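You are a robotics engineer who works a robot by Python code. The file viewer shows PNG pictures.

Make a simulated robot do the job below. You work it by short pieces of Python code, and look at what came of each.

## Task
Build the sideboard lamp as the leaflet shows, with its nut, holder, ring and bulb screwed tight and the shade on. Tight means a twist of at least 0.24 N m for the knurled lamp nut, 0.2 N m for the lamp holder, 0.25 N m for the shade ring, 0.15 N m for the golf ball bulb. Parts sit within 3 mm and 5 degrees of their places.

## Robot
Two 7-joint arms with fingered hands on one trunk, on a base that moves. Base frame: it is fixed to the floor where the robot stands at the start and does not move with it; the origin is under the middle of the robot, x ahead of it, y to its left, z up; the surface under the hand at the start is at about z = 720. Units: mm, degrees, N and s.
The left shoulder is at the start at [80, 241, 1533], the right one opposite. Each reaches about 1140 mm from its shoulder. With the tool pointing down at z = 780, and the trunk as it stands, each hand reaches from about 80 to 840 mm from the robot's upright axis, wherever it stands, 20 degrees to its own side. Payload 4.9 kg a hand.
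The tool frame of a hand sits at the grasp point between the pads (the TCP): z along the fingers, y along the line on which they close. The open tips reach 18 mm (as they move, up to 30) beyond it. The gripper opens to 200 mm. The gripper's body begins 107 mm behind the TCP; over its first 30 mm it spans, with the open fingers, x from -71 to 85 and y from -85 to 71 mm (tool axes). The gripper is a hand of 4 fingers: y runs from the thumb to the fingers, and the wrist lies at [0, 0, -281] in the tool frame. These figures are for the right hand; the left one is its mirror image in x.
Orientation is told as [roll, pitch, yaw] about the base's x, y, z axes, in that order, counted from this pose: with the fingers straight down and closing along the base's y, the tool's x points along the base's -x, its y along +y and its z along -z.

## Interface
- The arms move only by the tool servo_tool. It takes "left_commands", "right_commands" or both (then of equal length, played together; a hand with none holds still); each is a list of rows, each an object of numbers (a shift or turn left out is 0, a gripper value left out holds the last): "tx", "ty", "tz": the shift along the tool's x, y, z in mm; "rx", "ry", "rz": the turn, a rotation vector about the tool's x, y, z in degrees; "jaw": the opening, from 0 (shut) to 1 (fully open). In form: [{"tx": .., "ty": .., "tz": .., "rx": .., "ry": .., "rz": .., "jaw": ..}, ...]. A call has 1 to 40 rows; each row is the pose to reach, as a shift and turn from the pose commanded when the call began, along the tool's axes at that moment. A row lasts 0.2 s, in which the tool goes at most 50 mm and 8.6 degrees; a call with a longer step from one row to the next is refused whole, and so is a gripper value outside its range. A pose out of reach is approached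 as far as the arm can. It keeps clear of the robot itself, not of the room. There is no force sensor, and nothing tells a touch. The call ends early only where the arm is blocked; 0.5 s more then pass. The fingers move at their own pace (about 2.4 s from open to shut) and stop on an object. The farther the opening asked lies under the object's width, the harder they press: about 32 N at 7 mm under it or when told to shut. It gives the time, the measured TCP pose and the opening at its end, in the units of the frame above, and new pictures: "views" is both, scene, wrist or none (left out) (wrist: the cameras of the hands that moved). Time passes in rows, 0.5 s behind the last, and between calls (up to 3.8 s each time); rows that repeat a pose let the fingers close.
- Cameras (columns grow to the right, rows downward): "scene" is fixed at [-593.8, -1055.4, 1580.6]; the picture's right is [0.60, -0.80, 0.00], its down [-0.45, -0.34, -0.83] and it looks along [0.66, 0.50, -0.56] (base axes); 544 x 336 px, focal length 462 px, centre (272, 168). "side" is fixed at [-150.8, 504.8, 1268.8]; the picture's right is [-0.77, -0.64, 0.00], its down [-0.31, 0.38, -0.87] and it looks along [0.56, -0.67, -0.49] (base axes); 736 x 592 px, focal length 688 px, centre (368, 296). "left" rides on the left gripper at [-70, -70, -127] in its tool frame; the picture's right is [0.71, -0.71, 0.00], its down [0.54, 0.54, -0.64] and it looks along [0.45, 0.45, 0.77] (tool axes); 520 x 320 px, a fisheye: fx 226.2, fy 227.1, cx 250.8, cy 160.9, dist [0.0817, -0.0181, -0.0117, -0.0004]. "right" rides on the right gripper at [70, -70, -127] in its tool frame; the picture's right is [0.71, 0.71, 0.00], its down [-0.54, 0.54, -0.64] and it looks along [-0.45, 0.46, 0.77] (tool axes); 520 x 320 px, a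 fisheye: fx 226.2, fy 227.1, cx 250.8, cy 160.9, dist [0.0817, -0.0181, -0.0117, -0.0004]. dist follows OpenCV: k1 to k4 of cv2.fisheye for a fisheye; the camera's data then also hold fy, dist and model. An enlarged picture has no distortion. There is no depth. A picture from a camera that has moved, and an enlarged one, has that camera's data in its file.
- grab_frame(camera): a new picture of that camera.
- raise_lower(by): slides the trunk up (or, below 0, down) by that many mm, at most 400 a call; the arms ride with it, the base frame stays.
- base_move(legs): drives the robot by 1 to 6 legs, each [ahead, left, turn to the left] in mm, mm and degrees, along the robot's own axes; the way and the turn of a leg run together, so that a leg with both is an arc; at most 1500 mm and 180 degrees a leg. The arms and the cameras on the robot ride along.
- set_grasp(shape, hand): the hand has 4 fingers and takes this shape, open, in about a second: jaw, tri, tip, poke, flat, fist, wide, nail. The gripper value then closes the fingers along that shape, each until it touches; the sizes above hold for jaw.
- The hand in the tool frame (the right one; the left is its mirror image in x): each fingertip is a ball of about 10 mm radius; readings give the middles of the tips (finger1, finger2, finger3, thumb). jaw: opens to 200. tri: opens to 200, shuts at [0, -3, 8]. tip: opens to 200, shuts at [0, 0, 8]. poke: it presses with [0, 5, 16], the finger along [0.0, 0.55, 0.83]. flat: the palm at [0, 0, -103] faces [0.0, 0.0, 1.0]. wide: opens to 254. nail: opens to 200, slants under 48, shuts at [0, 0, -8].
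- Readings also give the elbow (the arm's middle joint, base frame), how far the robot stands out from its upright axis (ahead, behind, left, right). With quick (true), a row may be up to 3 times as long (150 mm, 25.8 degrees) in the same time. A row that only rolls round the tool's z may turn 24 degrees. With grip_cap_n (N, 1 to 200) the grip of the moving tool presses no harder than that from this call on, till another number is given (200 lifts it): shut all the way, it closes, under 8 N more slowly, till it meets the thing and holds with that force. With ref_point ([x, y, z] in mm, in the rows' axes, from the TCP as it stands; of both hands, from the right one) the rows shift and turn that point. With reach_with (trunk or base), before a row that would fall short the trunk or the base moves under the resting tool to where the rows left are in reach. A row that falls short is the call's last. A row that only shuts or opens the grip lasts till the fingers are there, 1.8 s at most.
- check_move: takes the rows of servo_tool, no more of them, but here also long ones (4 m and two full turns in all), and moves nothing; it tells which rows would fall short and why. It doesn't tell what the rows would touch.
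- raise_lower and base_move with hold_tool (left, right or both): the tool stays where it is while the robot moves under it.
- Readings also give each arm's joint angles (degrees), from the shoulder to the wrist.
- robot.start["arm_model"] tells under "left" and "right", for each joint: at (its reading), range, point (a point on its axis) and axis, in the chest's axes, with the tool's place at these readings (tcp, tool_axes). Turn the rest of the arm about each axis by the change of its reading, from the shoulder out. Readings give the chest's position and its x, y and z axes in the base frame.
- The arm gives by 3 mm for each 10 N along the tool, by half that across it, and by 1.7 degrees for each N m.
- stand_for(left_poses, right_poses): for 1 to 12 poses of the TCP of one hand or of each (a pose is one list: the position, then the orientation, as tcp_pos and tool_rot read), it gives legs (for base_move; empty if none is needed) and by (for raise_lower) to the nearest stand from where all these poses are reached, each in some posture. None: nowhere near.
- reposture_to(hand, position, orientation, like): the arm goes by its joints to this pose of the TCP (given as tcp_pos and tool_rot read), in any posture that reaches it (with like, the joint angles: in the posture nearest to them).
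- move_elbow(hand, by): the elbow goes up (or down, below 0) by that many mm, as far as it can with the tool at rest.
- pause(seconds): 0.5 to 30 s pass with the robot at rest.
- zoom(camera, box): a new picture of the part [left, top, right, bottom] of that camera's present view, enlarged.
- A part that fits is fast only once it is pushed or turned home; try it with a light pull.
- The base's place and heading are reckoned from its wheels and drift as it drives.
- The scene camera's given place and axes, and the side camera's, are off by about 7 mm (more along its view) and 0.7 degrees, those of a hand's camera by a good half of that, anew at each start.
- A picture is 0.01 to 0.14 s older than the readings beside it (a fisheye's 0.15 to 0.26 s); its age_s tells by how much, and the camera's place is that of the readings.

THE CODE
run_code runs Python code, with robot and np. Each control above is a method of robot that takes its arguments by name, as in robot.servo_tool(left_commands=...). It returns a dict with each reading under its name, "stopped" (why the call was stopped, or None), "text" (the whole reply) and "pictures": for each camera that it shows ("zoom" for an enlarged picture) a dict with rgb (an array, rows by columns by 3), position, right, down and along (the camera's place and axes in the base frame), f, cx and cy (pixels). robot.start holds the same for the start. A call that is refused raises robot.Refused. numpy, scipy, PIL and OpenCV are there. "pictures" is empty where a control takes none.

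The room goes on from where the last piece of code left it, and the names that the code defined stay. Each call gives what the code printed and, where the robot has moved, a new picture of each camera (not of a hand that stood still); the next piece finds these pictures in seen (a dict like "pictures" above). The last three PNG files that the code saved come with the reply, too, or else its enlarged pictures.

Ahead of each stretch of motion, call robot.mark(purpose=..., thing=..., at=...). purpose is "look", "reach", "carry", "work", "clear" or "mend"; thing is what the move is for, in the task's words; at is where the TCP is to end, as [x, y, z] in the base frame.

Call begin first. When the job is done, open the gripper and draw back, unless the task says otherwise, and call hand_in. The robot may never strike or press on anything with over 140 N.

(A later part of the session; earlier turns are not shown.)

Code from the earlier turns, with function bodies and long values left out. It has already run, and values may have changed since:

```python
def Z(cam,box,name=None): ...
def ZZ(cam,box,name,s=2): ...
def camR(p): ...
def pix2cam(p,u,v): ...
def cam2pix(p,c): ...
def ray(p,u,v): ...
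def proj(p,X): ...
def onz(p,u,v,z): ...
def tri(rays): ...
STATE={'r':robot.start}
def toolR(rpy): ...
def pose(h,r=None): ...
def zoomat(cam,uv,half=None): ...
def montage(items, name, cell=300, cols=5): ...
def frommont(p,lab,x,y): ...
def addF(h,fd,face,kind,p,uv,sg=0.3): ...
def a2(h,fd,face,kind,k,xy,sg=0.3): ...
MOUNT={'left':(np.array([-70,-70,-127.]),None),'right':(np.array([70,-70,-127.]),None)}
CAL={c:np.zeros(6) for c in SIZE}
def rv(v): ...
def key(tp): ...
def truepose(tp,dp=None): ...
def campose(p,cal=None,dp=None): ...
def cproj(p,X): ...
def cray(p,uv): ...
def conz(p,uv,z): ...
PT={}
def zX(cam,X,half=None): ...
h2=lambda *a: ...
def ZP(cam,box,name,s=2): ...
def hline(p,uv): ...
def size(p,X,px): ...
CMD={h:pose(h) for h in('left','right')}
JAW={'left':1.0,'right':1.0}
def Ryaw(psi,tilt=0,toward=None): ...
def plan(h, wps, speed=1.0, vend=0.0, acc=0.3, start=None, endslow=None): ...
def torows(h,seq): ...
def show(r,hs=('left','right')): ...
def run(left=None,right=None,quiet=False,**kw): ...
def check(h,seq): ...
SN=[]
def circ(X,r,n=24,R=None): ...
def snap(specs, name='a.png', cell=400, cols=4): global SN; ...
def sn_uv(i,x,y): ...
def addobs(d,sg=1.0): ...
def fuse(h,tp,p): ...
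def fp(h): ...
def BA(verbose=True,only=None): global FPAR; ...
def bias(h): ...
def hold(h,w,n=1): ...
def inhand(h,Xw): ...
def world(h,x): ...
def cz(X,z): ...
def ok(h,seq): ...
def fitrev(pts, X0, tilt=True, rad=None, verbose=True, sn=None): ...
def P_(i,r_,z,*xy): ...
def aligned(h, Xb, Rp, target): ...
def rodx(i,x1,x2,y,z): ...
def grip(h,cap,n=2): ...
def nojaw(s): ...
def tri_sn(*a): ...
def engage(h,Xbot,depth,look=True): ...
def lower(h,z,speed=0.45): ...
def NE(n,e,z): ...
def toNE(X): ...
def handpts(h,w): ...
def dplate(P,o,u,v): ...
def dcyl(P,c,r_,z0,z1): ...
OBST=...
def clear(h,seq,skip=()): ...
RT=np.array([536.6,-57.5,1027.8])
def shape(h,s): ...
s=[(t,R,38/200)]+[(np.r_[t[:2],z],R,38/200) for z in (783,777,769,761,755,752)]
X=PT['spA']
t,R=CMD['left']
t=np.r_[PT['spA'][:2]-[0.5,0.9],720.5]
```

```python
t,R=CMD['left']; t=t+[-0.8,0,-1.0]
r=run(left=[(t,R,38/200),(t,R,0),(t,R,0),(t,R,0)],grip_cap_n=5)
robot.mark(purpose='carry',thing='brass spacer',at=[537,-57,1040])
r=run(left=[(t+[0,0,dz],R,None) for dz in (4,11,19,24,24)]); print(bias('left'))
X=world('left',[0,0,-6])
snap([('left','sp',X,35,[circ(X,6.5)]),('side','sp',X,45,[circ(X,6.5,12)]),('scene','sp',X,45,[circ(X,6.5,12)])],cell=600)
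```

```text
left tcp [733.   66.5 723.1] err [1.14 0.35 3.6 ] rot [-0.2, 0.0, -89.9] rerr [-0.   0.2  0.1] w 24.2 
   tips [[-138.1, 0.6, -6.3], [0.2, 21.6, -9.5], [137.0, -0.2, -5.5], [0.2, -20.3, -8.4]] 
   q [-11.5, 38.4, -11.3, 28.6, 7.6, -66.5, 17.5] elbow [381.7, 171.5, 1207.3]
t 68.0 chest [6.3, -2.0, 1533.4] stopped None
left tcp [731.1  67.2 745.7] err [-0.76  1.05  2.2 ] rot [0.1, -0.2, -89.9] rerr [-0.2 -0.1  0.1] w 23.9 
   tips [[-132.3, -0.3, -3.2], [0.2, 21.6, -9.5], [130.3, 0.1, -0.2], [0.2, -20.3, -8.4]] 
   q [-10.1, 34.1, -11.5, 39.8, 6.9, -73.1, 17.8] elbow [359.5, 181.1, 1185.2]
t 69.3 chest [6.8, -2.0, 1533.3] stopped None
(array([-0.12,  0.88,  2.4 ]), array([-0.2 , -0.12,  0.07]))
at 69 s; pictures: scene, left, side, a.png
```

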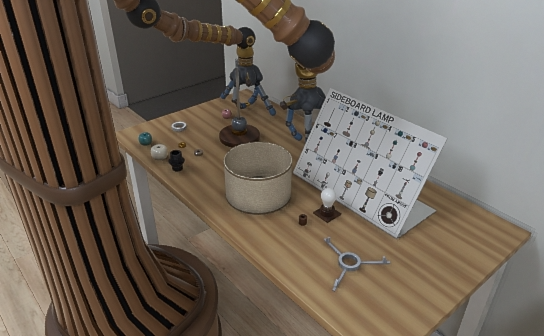

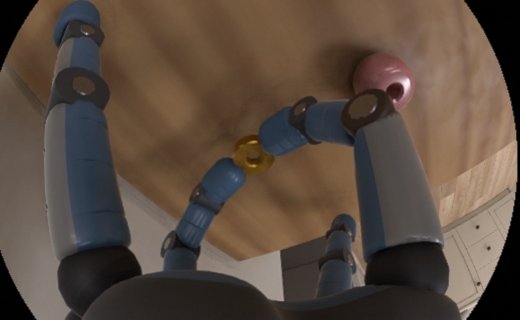

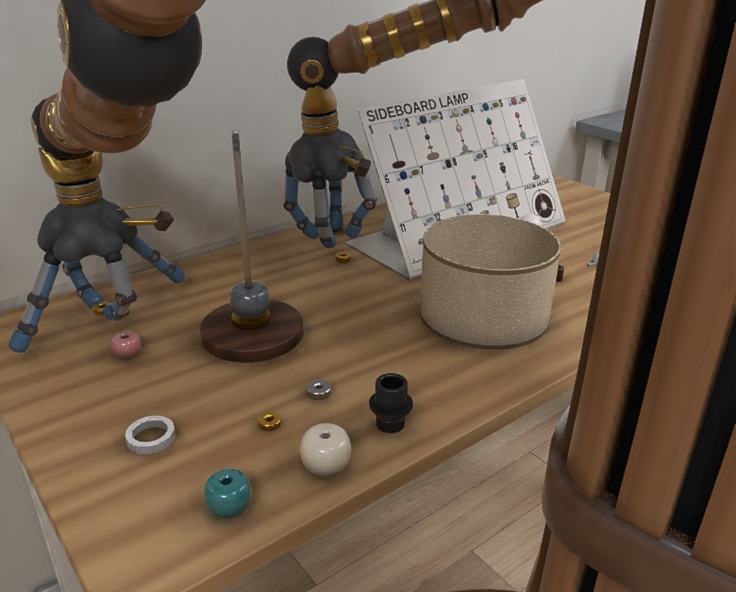

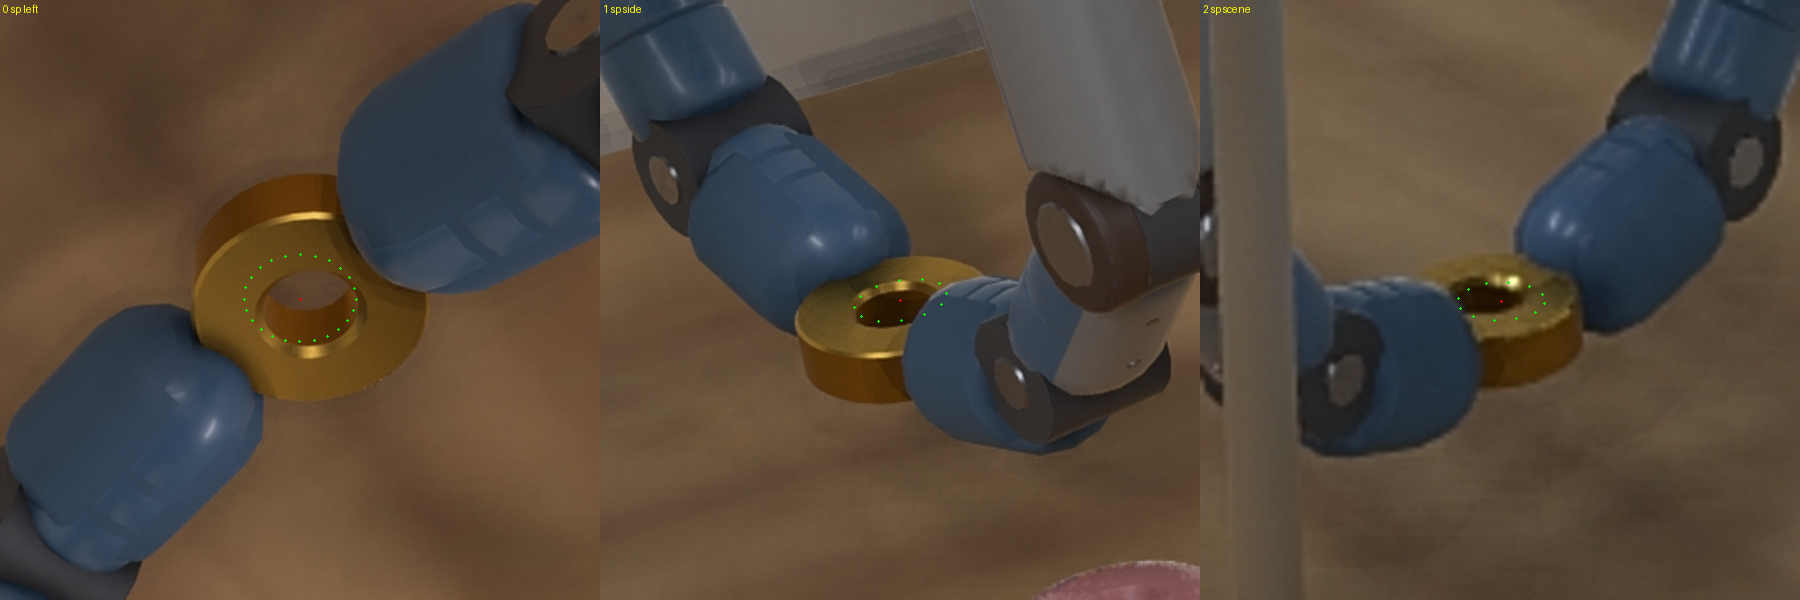

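```python
b=np.array([0,1.2,1.5]); tg=np.r_[RT[:2]-[0,1.5],1037.5]-b
t=CMD['left'][0]
s=nojaw(plan('left',[(t+[-15,0,150],None,None,60),([650,20,1060],None,None,60),(np.r_[tg[:2],1058],None,None,18),(tg,None,None)],speed=0.8,acc=0.16))
print(len(s))
def lookat(h,X,hm=30,r1=6.5,extra=()):
    ov=[circ(X,r1,12),circ(RT,3.5,12)]+list(extra)
    snap([(h,'p',X,hm,ov),('side','p',X-[0,0,6],hm,ov),('scene','p',X-[0,0,6],hm,ov)],cell=600)
if ok('left',s):
    r=run(left=s); print(bias('left'))
    X=world('left',[1.5,-0.3,-6]); lookat('left',X,28,6.5,[circ(X,13.8,24),circ(X-[0,0,9],13.8,24)])
```

```text
19
left tcp [ 535.4  -59.3 1036.3] err [-1.2  0.9  0.3] rot [0.0, -0.2, -89.9] rerr [-0.2 -0.   0.1] w 22.4 
   tips [[-130.4, -0.1, -1.0], [-0.3, 21.2, -7.6], [130.3, 0.1, -0.2], [0.7, -19.7, -7.6]] 
   q [21.2, 42.7, -79.1, 106.8, 44.8, -109.2, 72.7] elbow [382.3, 314.9, 1209.9]
t 74.9 chest [7.0, -2.6, 1532.6] stopped None
(array([-1.06,  0.54,  0.65]), array([-0.21,  0.03,  0.13]))
at 75 s; pictures: scene, left, side, a.png
```

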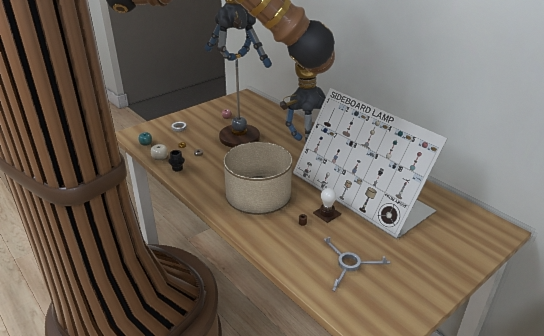

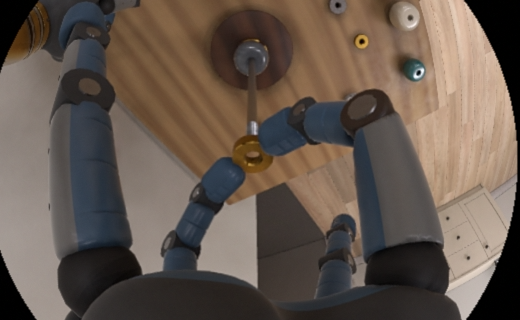

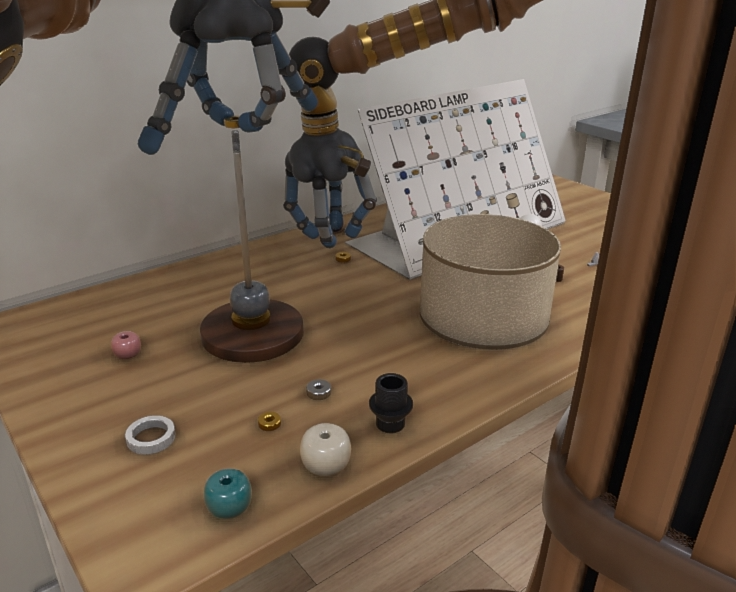

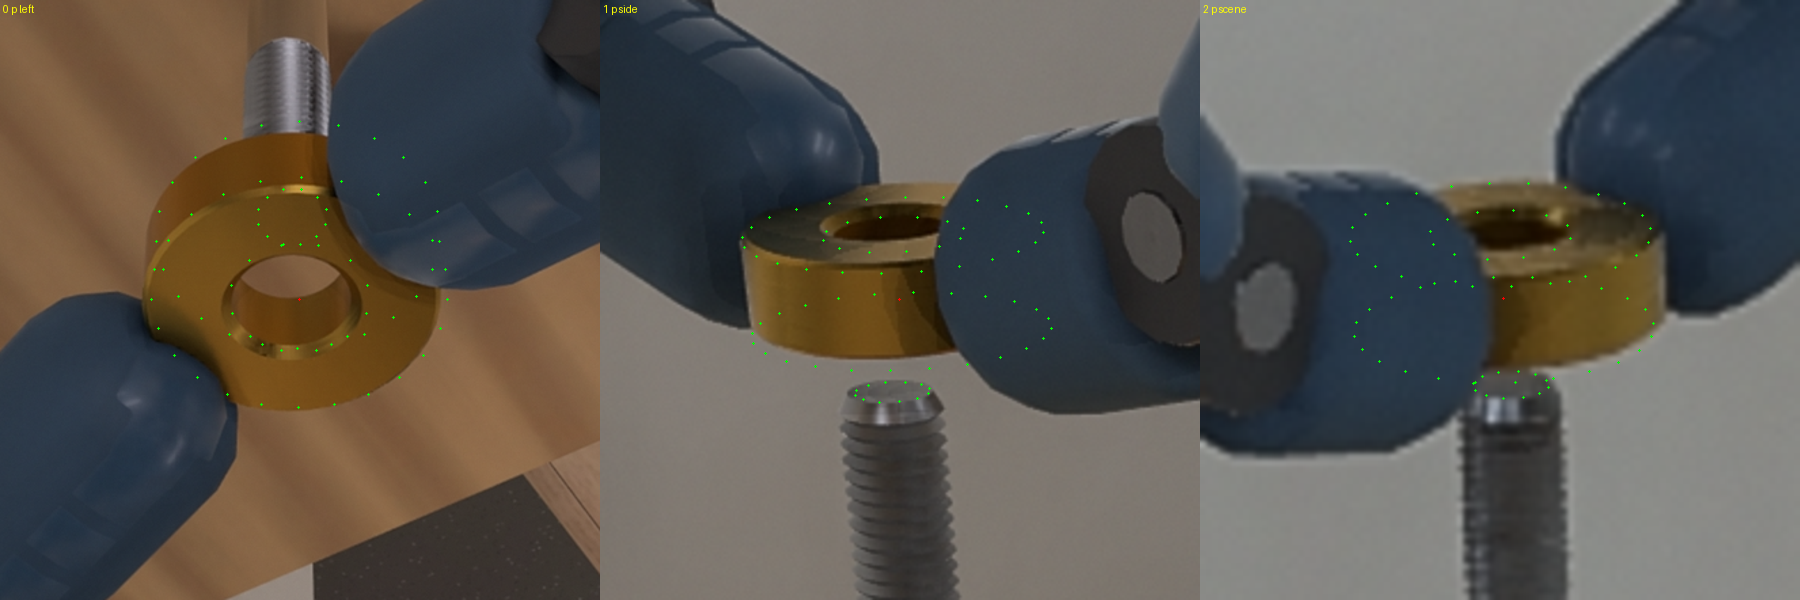

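```python
pts=P_(1,6.5,0,(820,223),(890,200),(880,240))+P_(1,13.8,-0.6,(742,240),(800,262),(870,267))+P_(1,13.6,-9,(760,338),(800,352),(860,359),(930,356))\
+P_(2,6.5,0,(1580,222),(1510,200),(1510,247))+P_(2,13.8,-4.5,(1665,270))+P_(2,13.6,-9,(1500,368),(1570,362),(1630,344))+P_(2,13.6,0,(1480,183),(1550,182))
Xh,Rh=fitrev(pts,X); print(inhand('left',Xh))
engage('left',Xh-Rh[:,2]*9,13)
X=RT+[0,0,9-13]; lookat('left',X,28,6.5,[circ(X,13.8,24),circ(X-[0,0,9],13.8,24)])
```

```text
fit [ 536.05  -58.76 1043.64   -1.87    1.15] res [-0.19 -0.3   0.   -0.03  0.3   0.08 -0.06  0.11 -0.06 -0.16  0.18 -0.14 -0.14 -0.13 -0.14 -0.06  0.16  0.29  0.33]
[ 0.87  0.51 -6.99]
shift [ 0.73  1.55 -6.85]
left tcp [ 537.5  -57.8 1018.6] err [0.17 0.85 2.45] rot [0.1, -0.2, -89.9] rerr [-0.2 -0.1  0.1] w 22.3 
   tips [[-130.4, -0.1, -1.0], [-0.3, 21.2, -7.6], [130.3, 0.1, -0.2], [0.7, -19.7, -7.6]] 
   q [23.0, 47.5, -85.8, 105.5, 48.9, -103.1, 75.9] elbow [400.8, 334.0, 1230.8]
t 76.6 chest [5.4, -2.5, 1532.6] stopped None
(array([0.36, 1.03, 2.92]), array([-0.2 , -0.08,  0.09]))
at 77 s; pictures: scene, left, side, a.png
```

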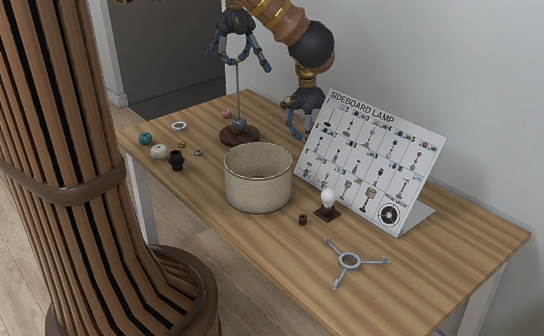

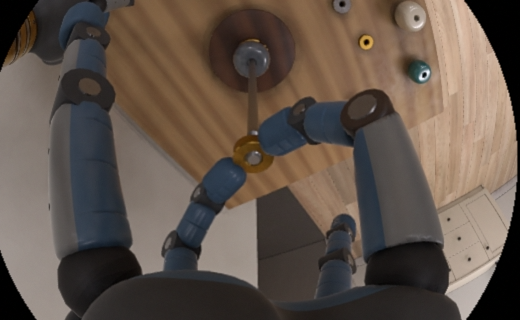

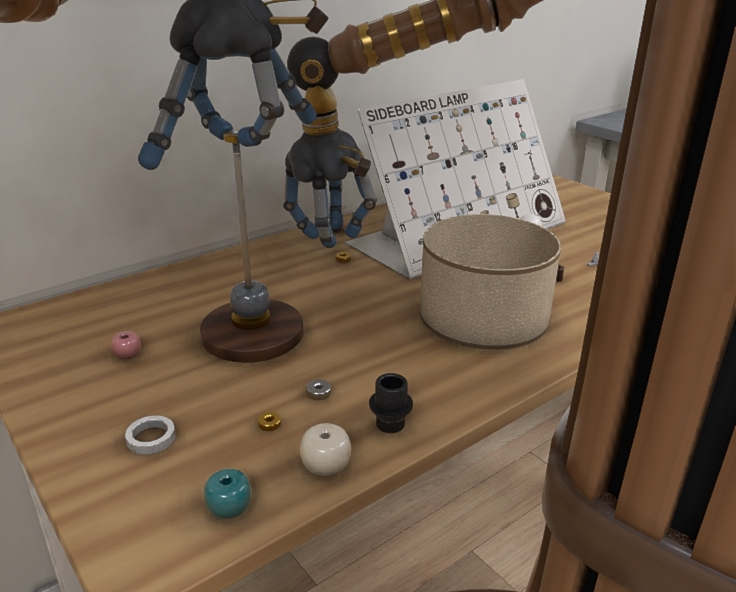

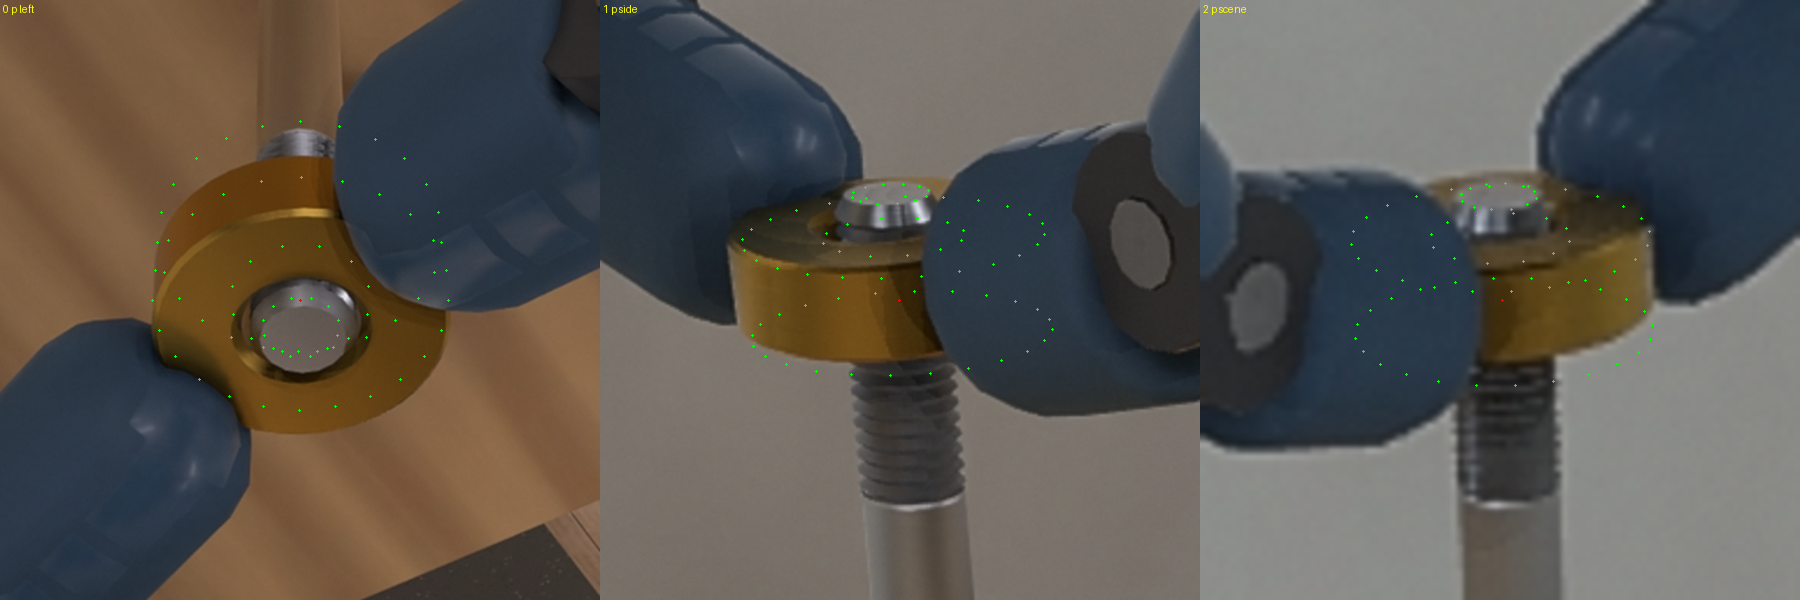

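```python
robot.mark(purpose='carry',thing='brass spacer',at=[537,-57,936])
r=run(left=lower('left',934)); 
robot.mark(purpose='clear',thing='brass spacer',at=[537,-57,1065])
t=CMD['left'][0]; JAW['left']=42/200
r=run(left=hold('left',42)+plan('left',[(np.r_[t[:2],1050],None,42,15),(np.r_[t[0]-45,t[1]+25,1068],None,42)],speed=0.9),quiet=True)
shape('left','jaw')
for k,(rr,zt) in dict(holder=(27,784),teal=(25,757),cream=(29,762),pink=(20,750),blue=(20,750),nut=(16,731),ring=(29,733),spB=(14,729)).items():
    OBST[k]=(lambda c,rr,zt:(lambda P:dcyl(P,c,rr,720,zt)))(PT[k].copy(),rr,zt)
c=PT['cream']; b=np.array([0.3,0.8,2.0]); tg=np.r_[c[:2],746.5]-b
robot.mark(purpose='reach',thing='cream bead',at=tg.round(1).tolist())
s=plan('left',[([330,70,1030],Ryaw(-60),110,70),([tg[0],tg[1],870],Ryaw(-45),76,60),(tg,None,76)],speed=0.8)
clear('left',s,skip=['cream']); print(len(s))
X=np.r_[RT[:2],746.2+12.8+41.4+9]
snap([('side','on',X-[0,0,25],55,[circ(X,6.5,12)]),('side','rodtop',RT,15,[circ(RT,3.5,12)])],cell=450,cols=3)
```

```text
left tcp [537.8 -58.5 935.2] err [0.47 0.15 1.2 ] rot [0.0, -0.2, -89.9] rerr [-0.2 -0.   0.1] w 22.3 
   tips [[-130.4, -0.1, -1.0], [-0.3, 21.2, -7.6], [130.3, 0.1, -0.2], [0.7, -19.7, -7.6]] 
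   q [24.0, 43.4, -90.4, 98.2, 43.5, -95.4, 72.1] elbow [378.7, 327.4, 1210.3]
t 78.4 chest [6.1, -1.9, 1533.6] stopped None
left tcp [ 491.6  -31.4 1071.5] err [-0.73  2.25  3.5 ] rot [0.0, -0.2, -89.9] rerr [-0.2 -0.   0.1] w 191.2 
   tips [[-110.1, -0.5, 7.7], [0.2, 107.0, 8.9], [112.5, 0.0, 7.3], [-0.2, -109.0, 9.0]] 
   q [27.2, 60.2, -95.2, 117.2, 60.8, -98.7, 89.1] elbow [443.8, 382.7, 1307.2]
t 82.4 chest [6.6, -3.0, 1533.7] stopped None
{'holder': (22.7, 15, [0.0, -74.0, -38.0]), 'teal': (30.1, 15, [0.0, 67.0, -20.0])}
16
at 83 s; pictures: scene, left, side, a.png
```

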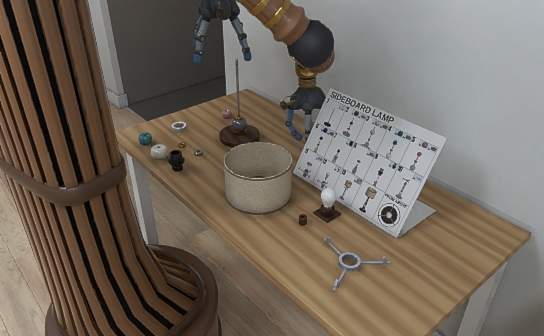

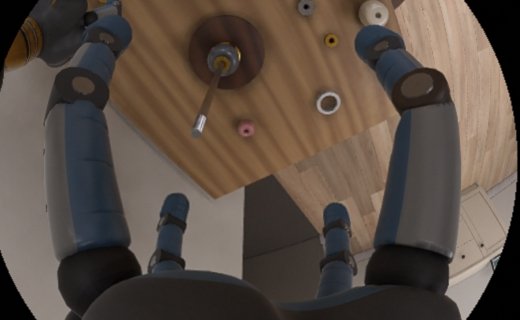

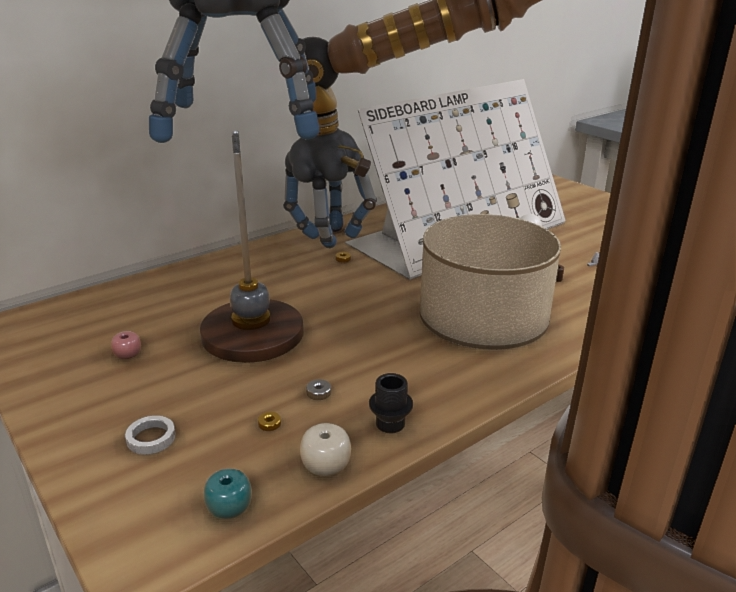

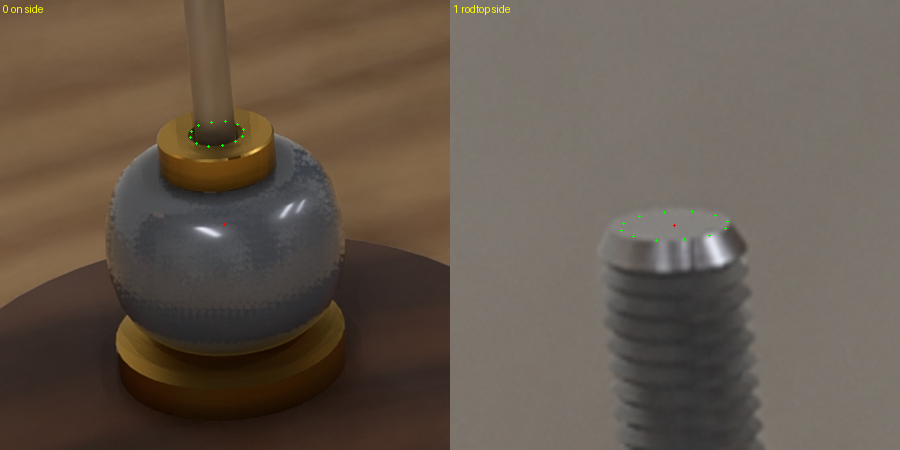

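```python
if ok('left',s):
    r=run(left=s); print(bias('left'),inhand('left',c))
    snap([('left','cream',c,45,[circ(c,7)]),('side','cream',c,55,[circ(c,7,12)]),('scene','rodtop',RT,15,[circ(RT,3.5,12)])],cell=500)
```

```text
left tcp [262.6  75.6 745.1] err [-0.8   0.84  0.6 ] rot [0.1, -0.1, -45.2] rerr [-0.   -0.14 -0.2 ] w 74.5 
   tips [[-47.4, -0.5, 8.3], [0.4, 47.0, 7.6], [46.6, 0.0, 7.9], [-0.9, -46.2, 7.2]] 
   q [49.9, 46.0, -146.9, 110.1, 24.3, -70.8, 142.1] elbow [287.5, 454.4, 1199.7]
t 86.1 chest [6.1, -1.5, 1533.1] stopped None
(array([-0.3 ,  1.5 ,  0.92]), array([-0.04, -0.12, -0.19])) [ -0.95  -0.05 -16.15]
at 86 s; pictures: scene, left, side, a.png
```

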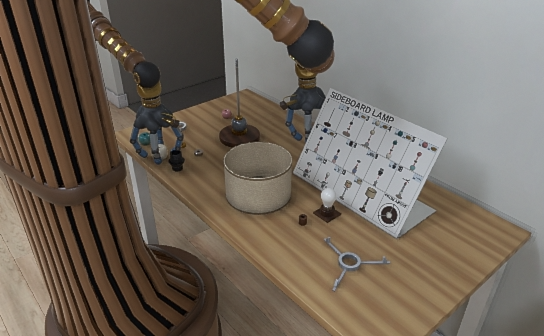

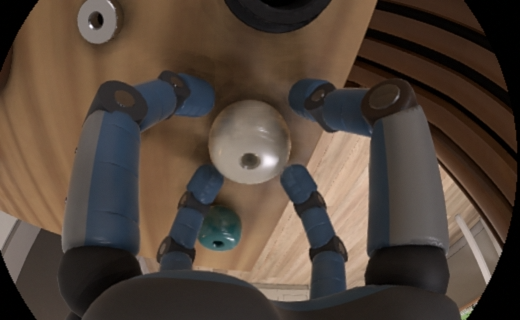

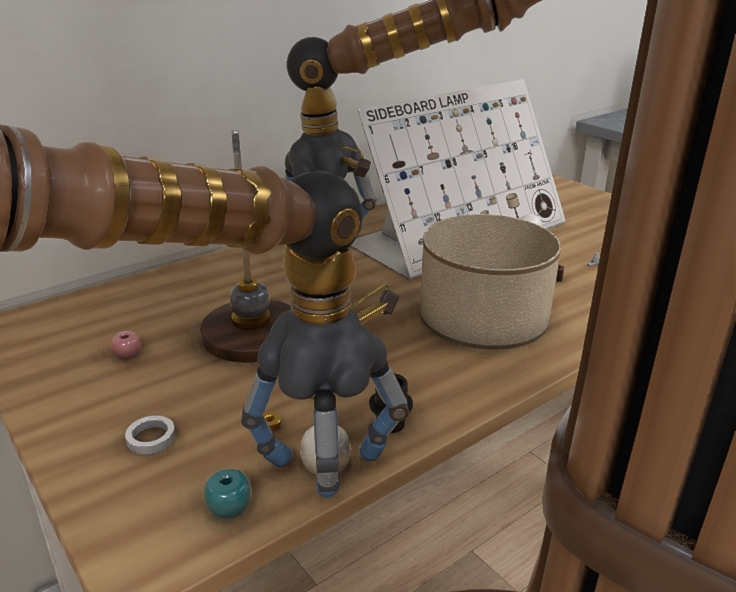

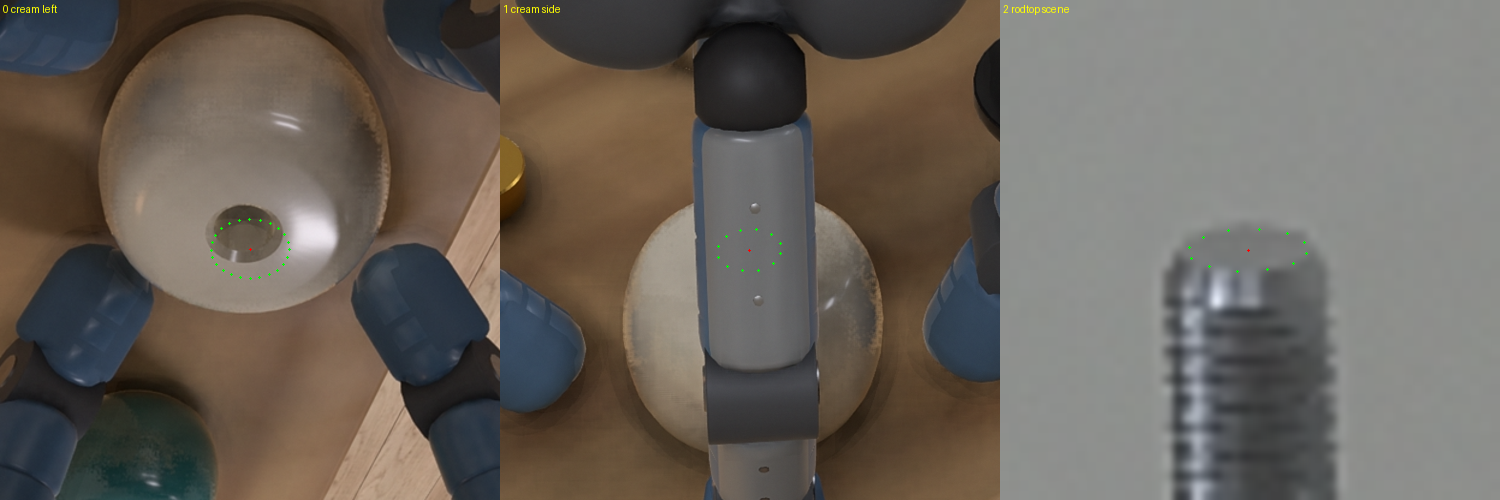

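```python
def holeinhand(h,i,x,y,zt):
    # point where the hand camera's ray meets tool height zt (tool frame)
    p=SN[i][1]; d=CAL[h]; o=MOUNT[h][0]+d[:3]; v=MOUNT[h][1]@rv(d[3:])@pix2cam(p,*sn_uv(i,x,y)); return o+v*(zt-o[2])/v[2]
grip('left',15)
b=np.array([-0.3,1.0,1.5]); tg=np.r_[RT[:2],1062]-b
robot.mark(purpose='carry',thing='cream bead',at=tg.round(1).tolist())
t=CMD['left'][0]
s=nojaw(plan('left',[(t+[10,0,160],None,None,70),([400,15,1082],Ryaw(-75),None,70),(np.r_[tg[:2],1080],Ryaw(-90),None,17),(tg,None,None)],speed=0.85,acc=0.2))
JAW['left']=50/200; clear('left',s,skip=['cream']); JAW['left']=0
if ok('left',s):
    r=run(left=s); print(bias('left'))
    X=world('left',[0,0,-15])
    def lookbead(h,X,H,Rr,hm=42):
        ov=[circ(X,7,12),circ(RT,3.5,12),circ(X-[0,0,H/2],Rr,36)]
        snap([(h,'b',X,hm,ov),('side','b',X-[0,0,H/2+4],hm,ov),('scene','b',X-[0,0,H/2+4],hm,ov)],cell=600)
    lookbead('left',X,41.8,28)
```

```text
grip w 50.9 [[-37.7, -0.3, 8.7], [-0.3, 36.7, 7.3], [34.3, -0.1, 8.0], [-0.4, -34.3, 8.1]]
{'rod': (27.0, 18, [35.0, 0.0, 8.0]), 'holder': (23.8, 0, [0.0, -68.0, -38.0]), 'teal': (35.8, 0, [0.0, 60.0, -20.0])}
left tcp [ 533.6  -57.4 1062.5] err [-3.3  1.1  2. ] rot [-0.1, -0.1, -90.0] rerr [-0.1  0.1 -0. ] w 51.9 
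   tips [[-37.7, -0.3, 8.7], [-0.7, 37.0, 8.1], [33.6, 0.7, 7.2], [0.5, -32.8, 6.5]] 
   q [21.8, 68.9, -98.1, 108.7, 67.4, -89.3, 88.6] elbow [479.7, 357.8, 1362.8]
t 91.7 chest [6.2, -0.8, 1532.6] stopped None
(array([-2.01,  1.77,  2.42]), array([-0.1 ,  0.12,  0.04]))
at 92 s; pictures: scene, left, side, a.png
```

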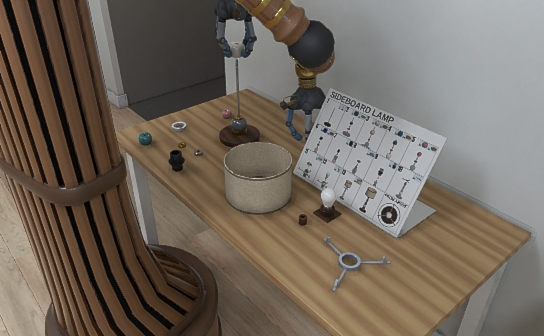

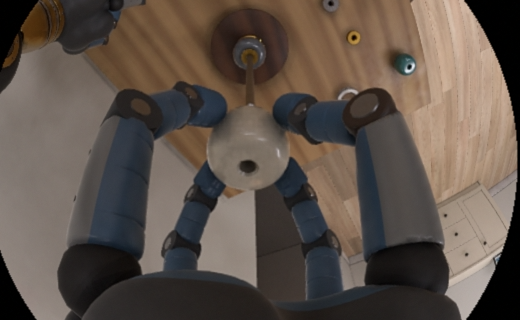

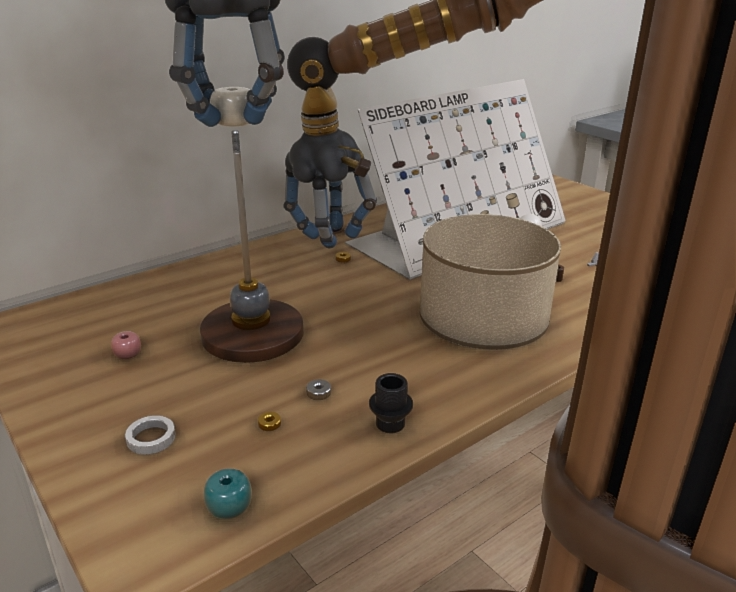

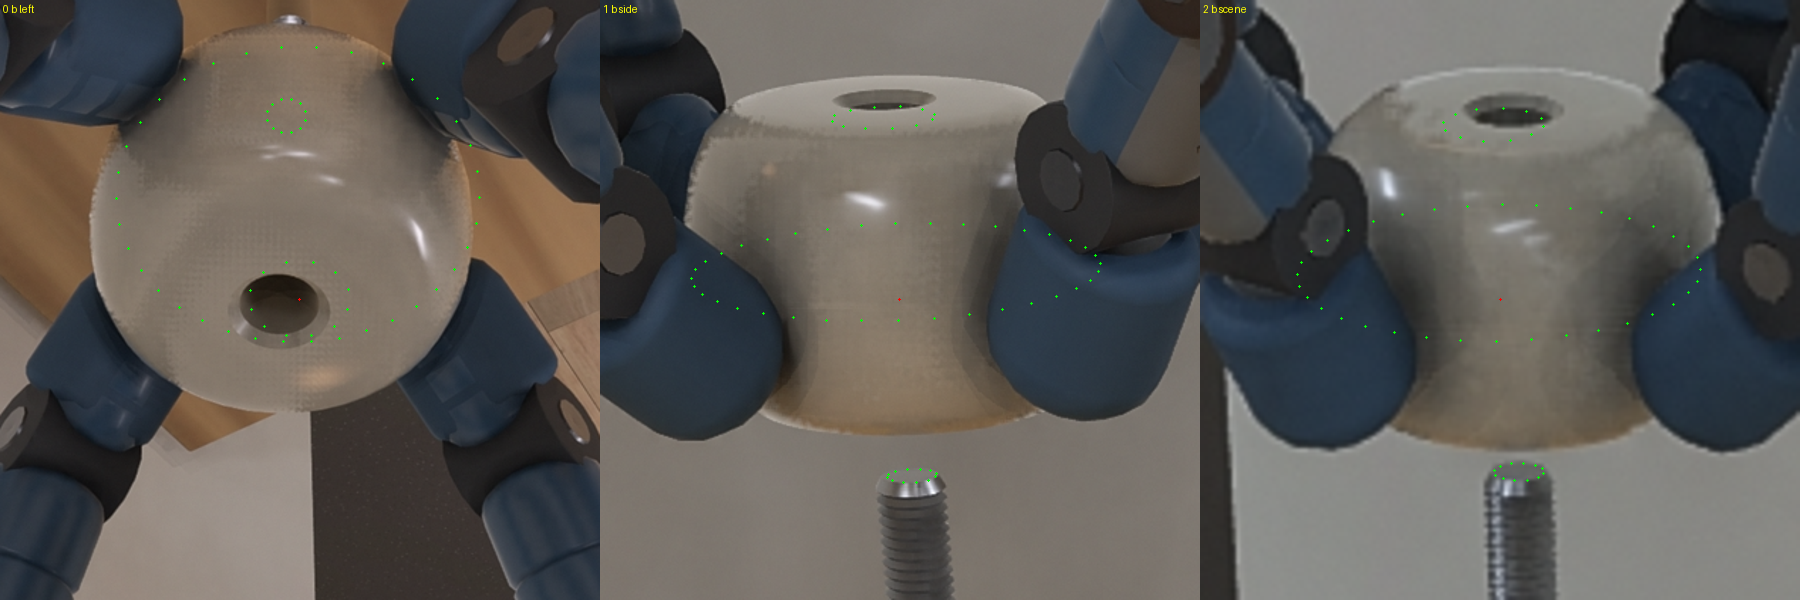

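```python
RT=tri_sn((1,911,475.5),(2,1519,471))
Xt=tri_sn((1,884.5,99.5),(2,1513.5,110))
engage('left',Xt-[0.4,-0.55,41.8],14)
X=RT+[0,0,41.8-14]; lookbead('left',X,41.8,28)
```

```text
tri [ 536.65  -57.39 1027.87] [0.0, 0.0]
tri [ 536.88  -58.75 1079.82] [0.1, 0.1]
shift [  0.17   0.81 -10.15]
left tcp [ 536.3  -56.2 1037.3] err [-0.77  1.49  0.95] rot [-0.2, -0.1, -90.0] rerr [-0.1  0.2 -0. ] w 52.1 
   tips [[-36.4, 1.0, 7.7], [1.2, 37.3, 8.0], [34.0, 0.8, 8.4], [0.5, -32.8, 6.5]] 
   q [21.8, 67.6, -100.0, 106.9, 65.8, -87.3, 87.7] elbow [476.7, 357.0, 1357.1]
t 93.2 chest [6.1, -0.7, 1532.7] stopped None
(array([-0.62,  1.95,  1.21]), array([-0.11,  0.2 ,  0.06]))
at 93 s; pictures: scene, left, side, a.png
```

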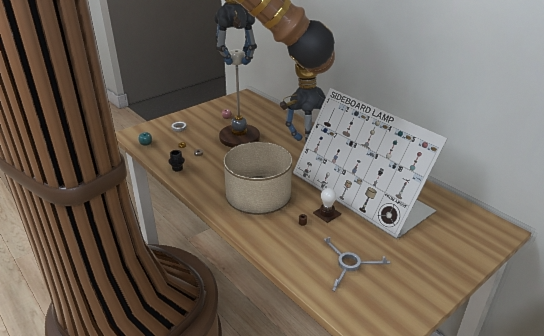

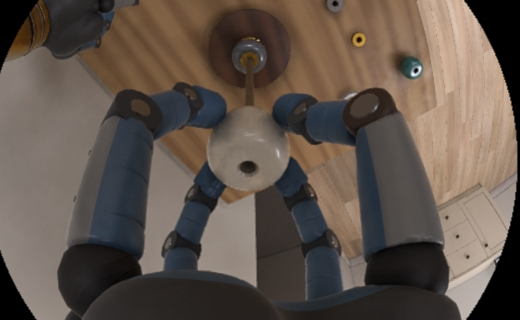

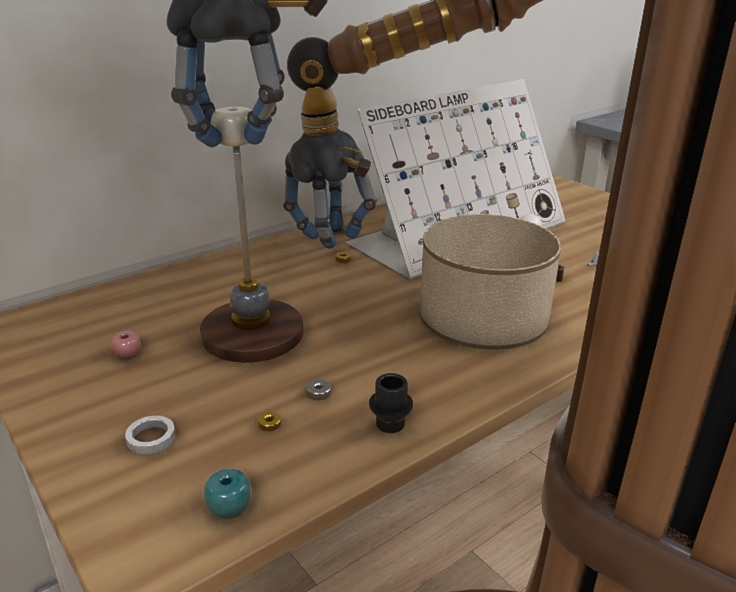

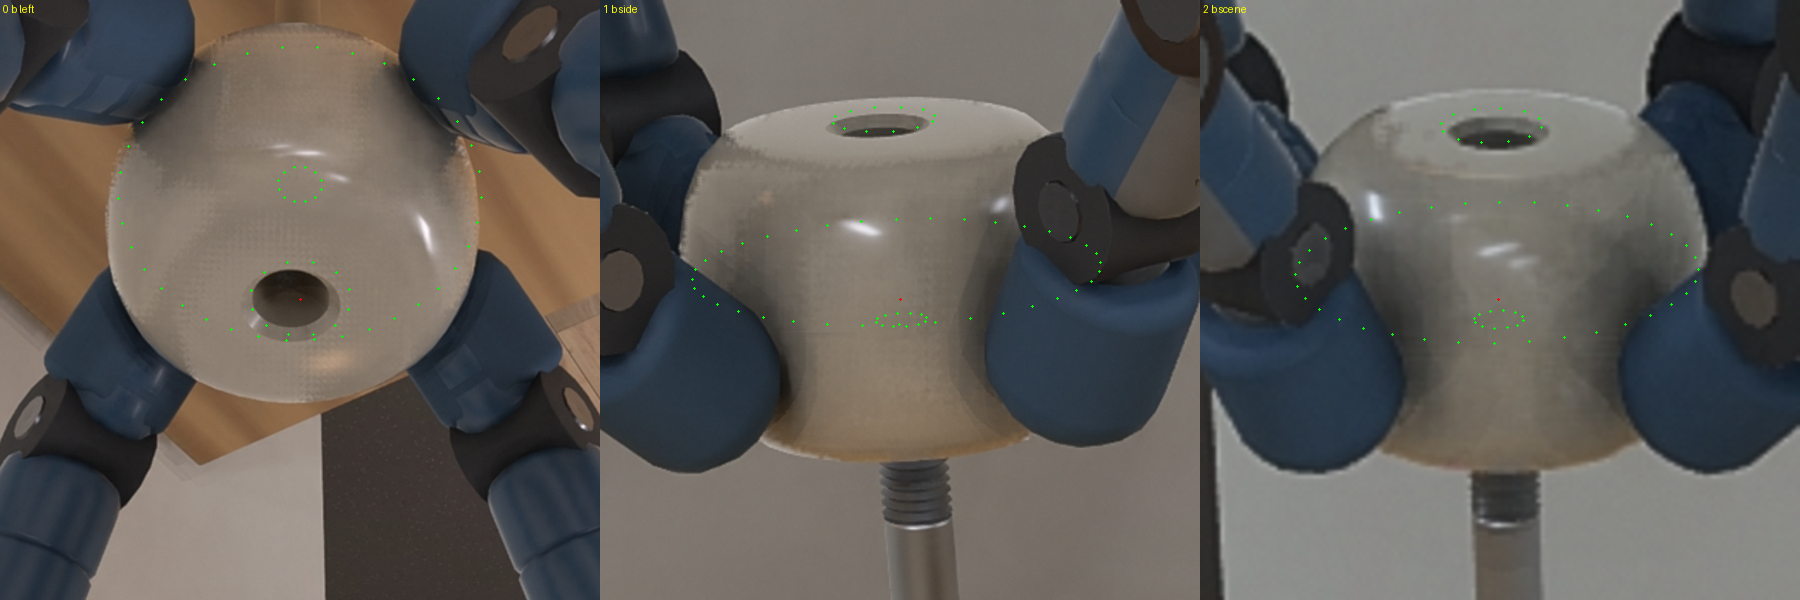

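```python
robot.mark(purpose='carry',thing='cream bead',at=[537,-57,937])
r=run(left=lower('left',935.5))
del OBST['cream']
robot.mark(purpose='clear',thing='cream bead',at=[537,-57,1065])
r=run(left=hold('left',68),quiet=True)
c=PT['teal']; b=np.array([-0.3,1.5,2.0]); tg=np.r_[c[:2],744.5]-b
t=CMD['left'][0]
s=plan('left',[(np.r_[t[:2],1068],None,68,22),([390,95,1055],None,68,80),([tg[0],tg[1],880],None,68,60),(tg,None,68)],speed=0.9)
clear('left',s,skip=['teal']); print(len(s))
robot.mark(purpose='reach',thing='teal bead',at=tg.round(1).tolist())
if ok('left',s):
    r=run(left=s); print(bias('left'),inhand('left',c))
    X=np.r_[RT[:2],746.2+12.8+41.4+9+41.8]
    snap([('left','teal',c,40,[circ(c,7)]),('side','on',X-[0,0,35],65,[circ(X,7,12)]),('side','rodtop',RT,15,[circ(RT,3.5,12)]),('scene','rodtop',RT,15,[circ(RT,3.5,12)])],cell=450)
```

```text
left tcp [535.3 -56.1 936.9] err [-1.77  1.59  1.4 ] rot [-0.1, -0.2, -90.0] rerr [-0.2  0.1 -0. ] w 52.2 
   tips [[-36.4, 1.0, 7.7], [0.4, 37.2, 8.3], [34.0, 0.8, 8.4], [0.5, -32.8, 6.5]] 
   q [21.2, 61.6, -106.0, 98.9, 59.0, -80.1, 84.5] elbow [455.5, 342.1, 1308.8]
t 95.5 chest [6.0, -0.8, 1532.9] stopped None
{'rod': (27.6, 2, [0.0, -44.0, 8.0])}
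20
left hand would fall short: row 16, 17, 18, 19, 20 (row 16: joint 3 at its end (1 is at the shoulder); short by 10.0 mm and 0.0 degrees; another posture of the arm reaches the last pose; with reach_with the robot looks for a place from which the rows are in reach)
left fingertips at the last pose, as now bent (base frame): [[297.0, 145.0, 735.0], [341.0, 188.0, 735.0], [297.0, 231.0, 735.0], [254.0, 188.0, 735.0]]
at 97 s; pictures: scene, left, side
```

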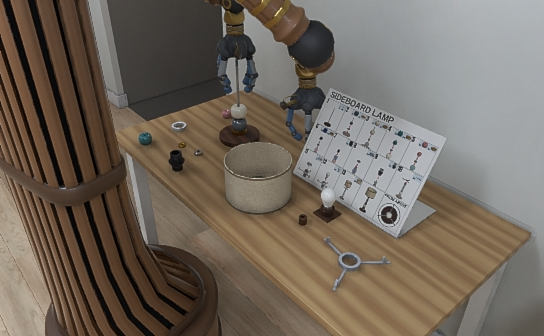

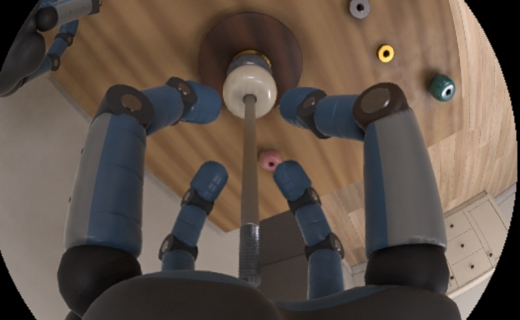

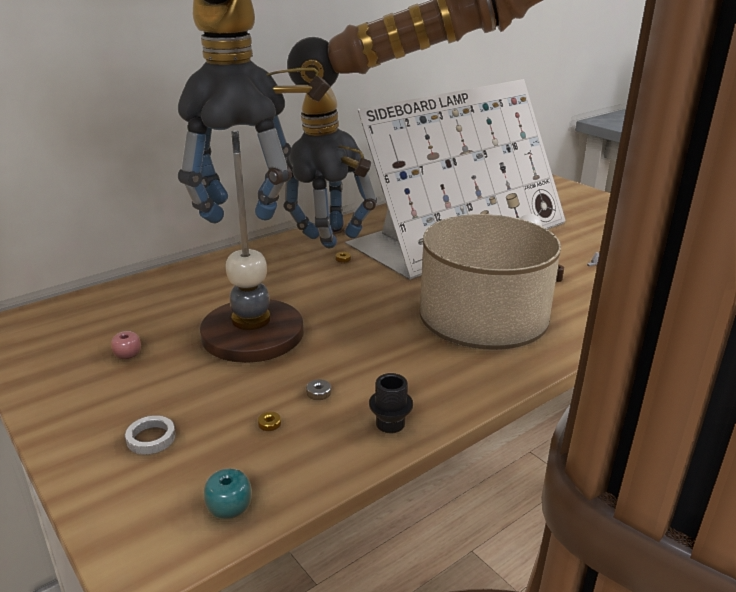

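```python
s=plan('left',[(np.r_[t[:2],1068],None,68,22),([390,95,1055],None,68,80),([tg[0],tg[1],900],None,68,50),(np.r_[tg[:2],850],None,68)],speed=0.9)
if ok('left',s):
    r=run(left=s)
    r=robot.move_elbow(hand='left',by=-90); STATE['r']=r; show(r,['left'])
    s=plan('left',[(tg,None,68)],speed=0.7)
    if ok('left',s):
        r=run(left=s); print(bias('left'),inhand('left',c))
    X=np.r_[RT[:2],746.2+12.8+41.4+9+41.8]
    snap([('left','teal',c,40,[circ(c,7)]),('side','on',X-[0,0,35],65,[circ(X,7,12)]),('side','rodtop',RT,15,[circ(RT,3.5,12)]),('scene','rodtop',RT,15,[circ(RT,3.5,12)])],cell=450)
```

```text
left tcp [295.8 188.1 851.9] err [-1.55  0.05  1.9 ] rot [-0.1, -0.2, -90.0] rerr [-0.2  0.1 -0. ] w 68.9 
   tips [[-42.3, 0.5, 7.9], [-0.1, 44.9, 8.3], [43.0, -0.4, 8.3], [-0.3, -44.2, 8.4]] 
   q [64.7, 61.6, -146.9, 127.4, 30.2, -72.6, 88.5] elbow [259.8, 572.3, 1287.8]
t 101.2 chest [4.5, 0.2, 1532.2] stopped None
left tcp [296.1 187.8 851.6] err [-1.25 -0.25  1.6 ] rot [-0.1, -0.3, -90.0] rerr [-0.3  0.1 -0. ] w 68.9 
   tips [[-42.3, 0.5, 7.9], [-0.1, 44.9, 8.3], [43.0, -0.4, 8.3], [-0.3, -44.2, 8.4]] 
   q [87.4, 49.1, -146.8, 127.2, 24.6, -83.5, 66.6] elbow [114.7, 555.9, 1213.5]
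t 102.7 chest [3.5, 0.6, 1533.7] stopped None
left hand would fall short: row 2, 3, 4, 5, 6, 7 (row 2: joint 3 at its end (1 is at the shoulder); short by 6.0 mm and 0.0 degrees; another posture of the arm reaches the last pose; with reach_with the robot looks for a place from which the rows are in reach)
left fingertips at the last pose, as now bent (base frame): [[297.0, 145.0, 735.0], [341.0, 188.0, 735.0], [297.0, 232.0, 735.0], [253.0, 188.0, 735.0]]
at 103 s; pictures: scene, left, side, a.png
```

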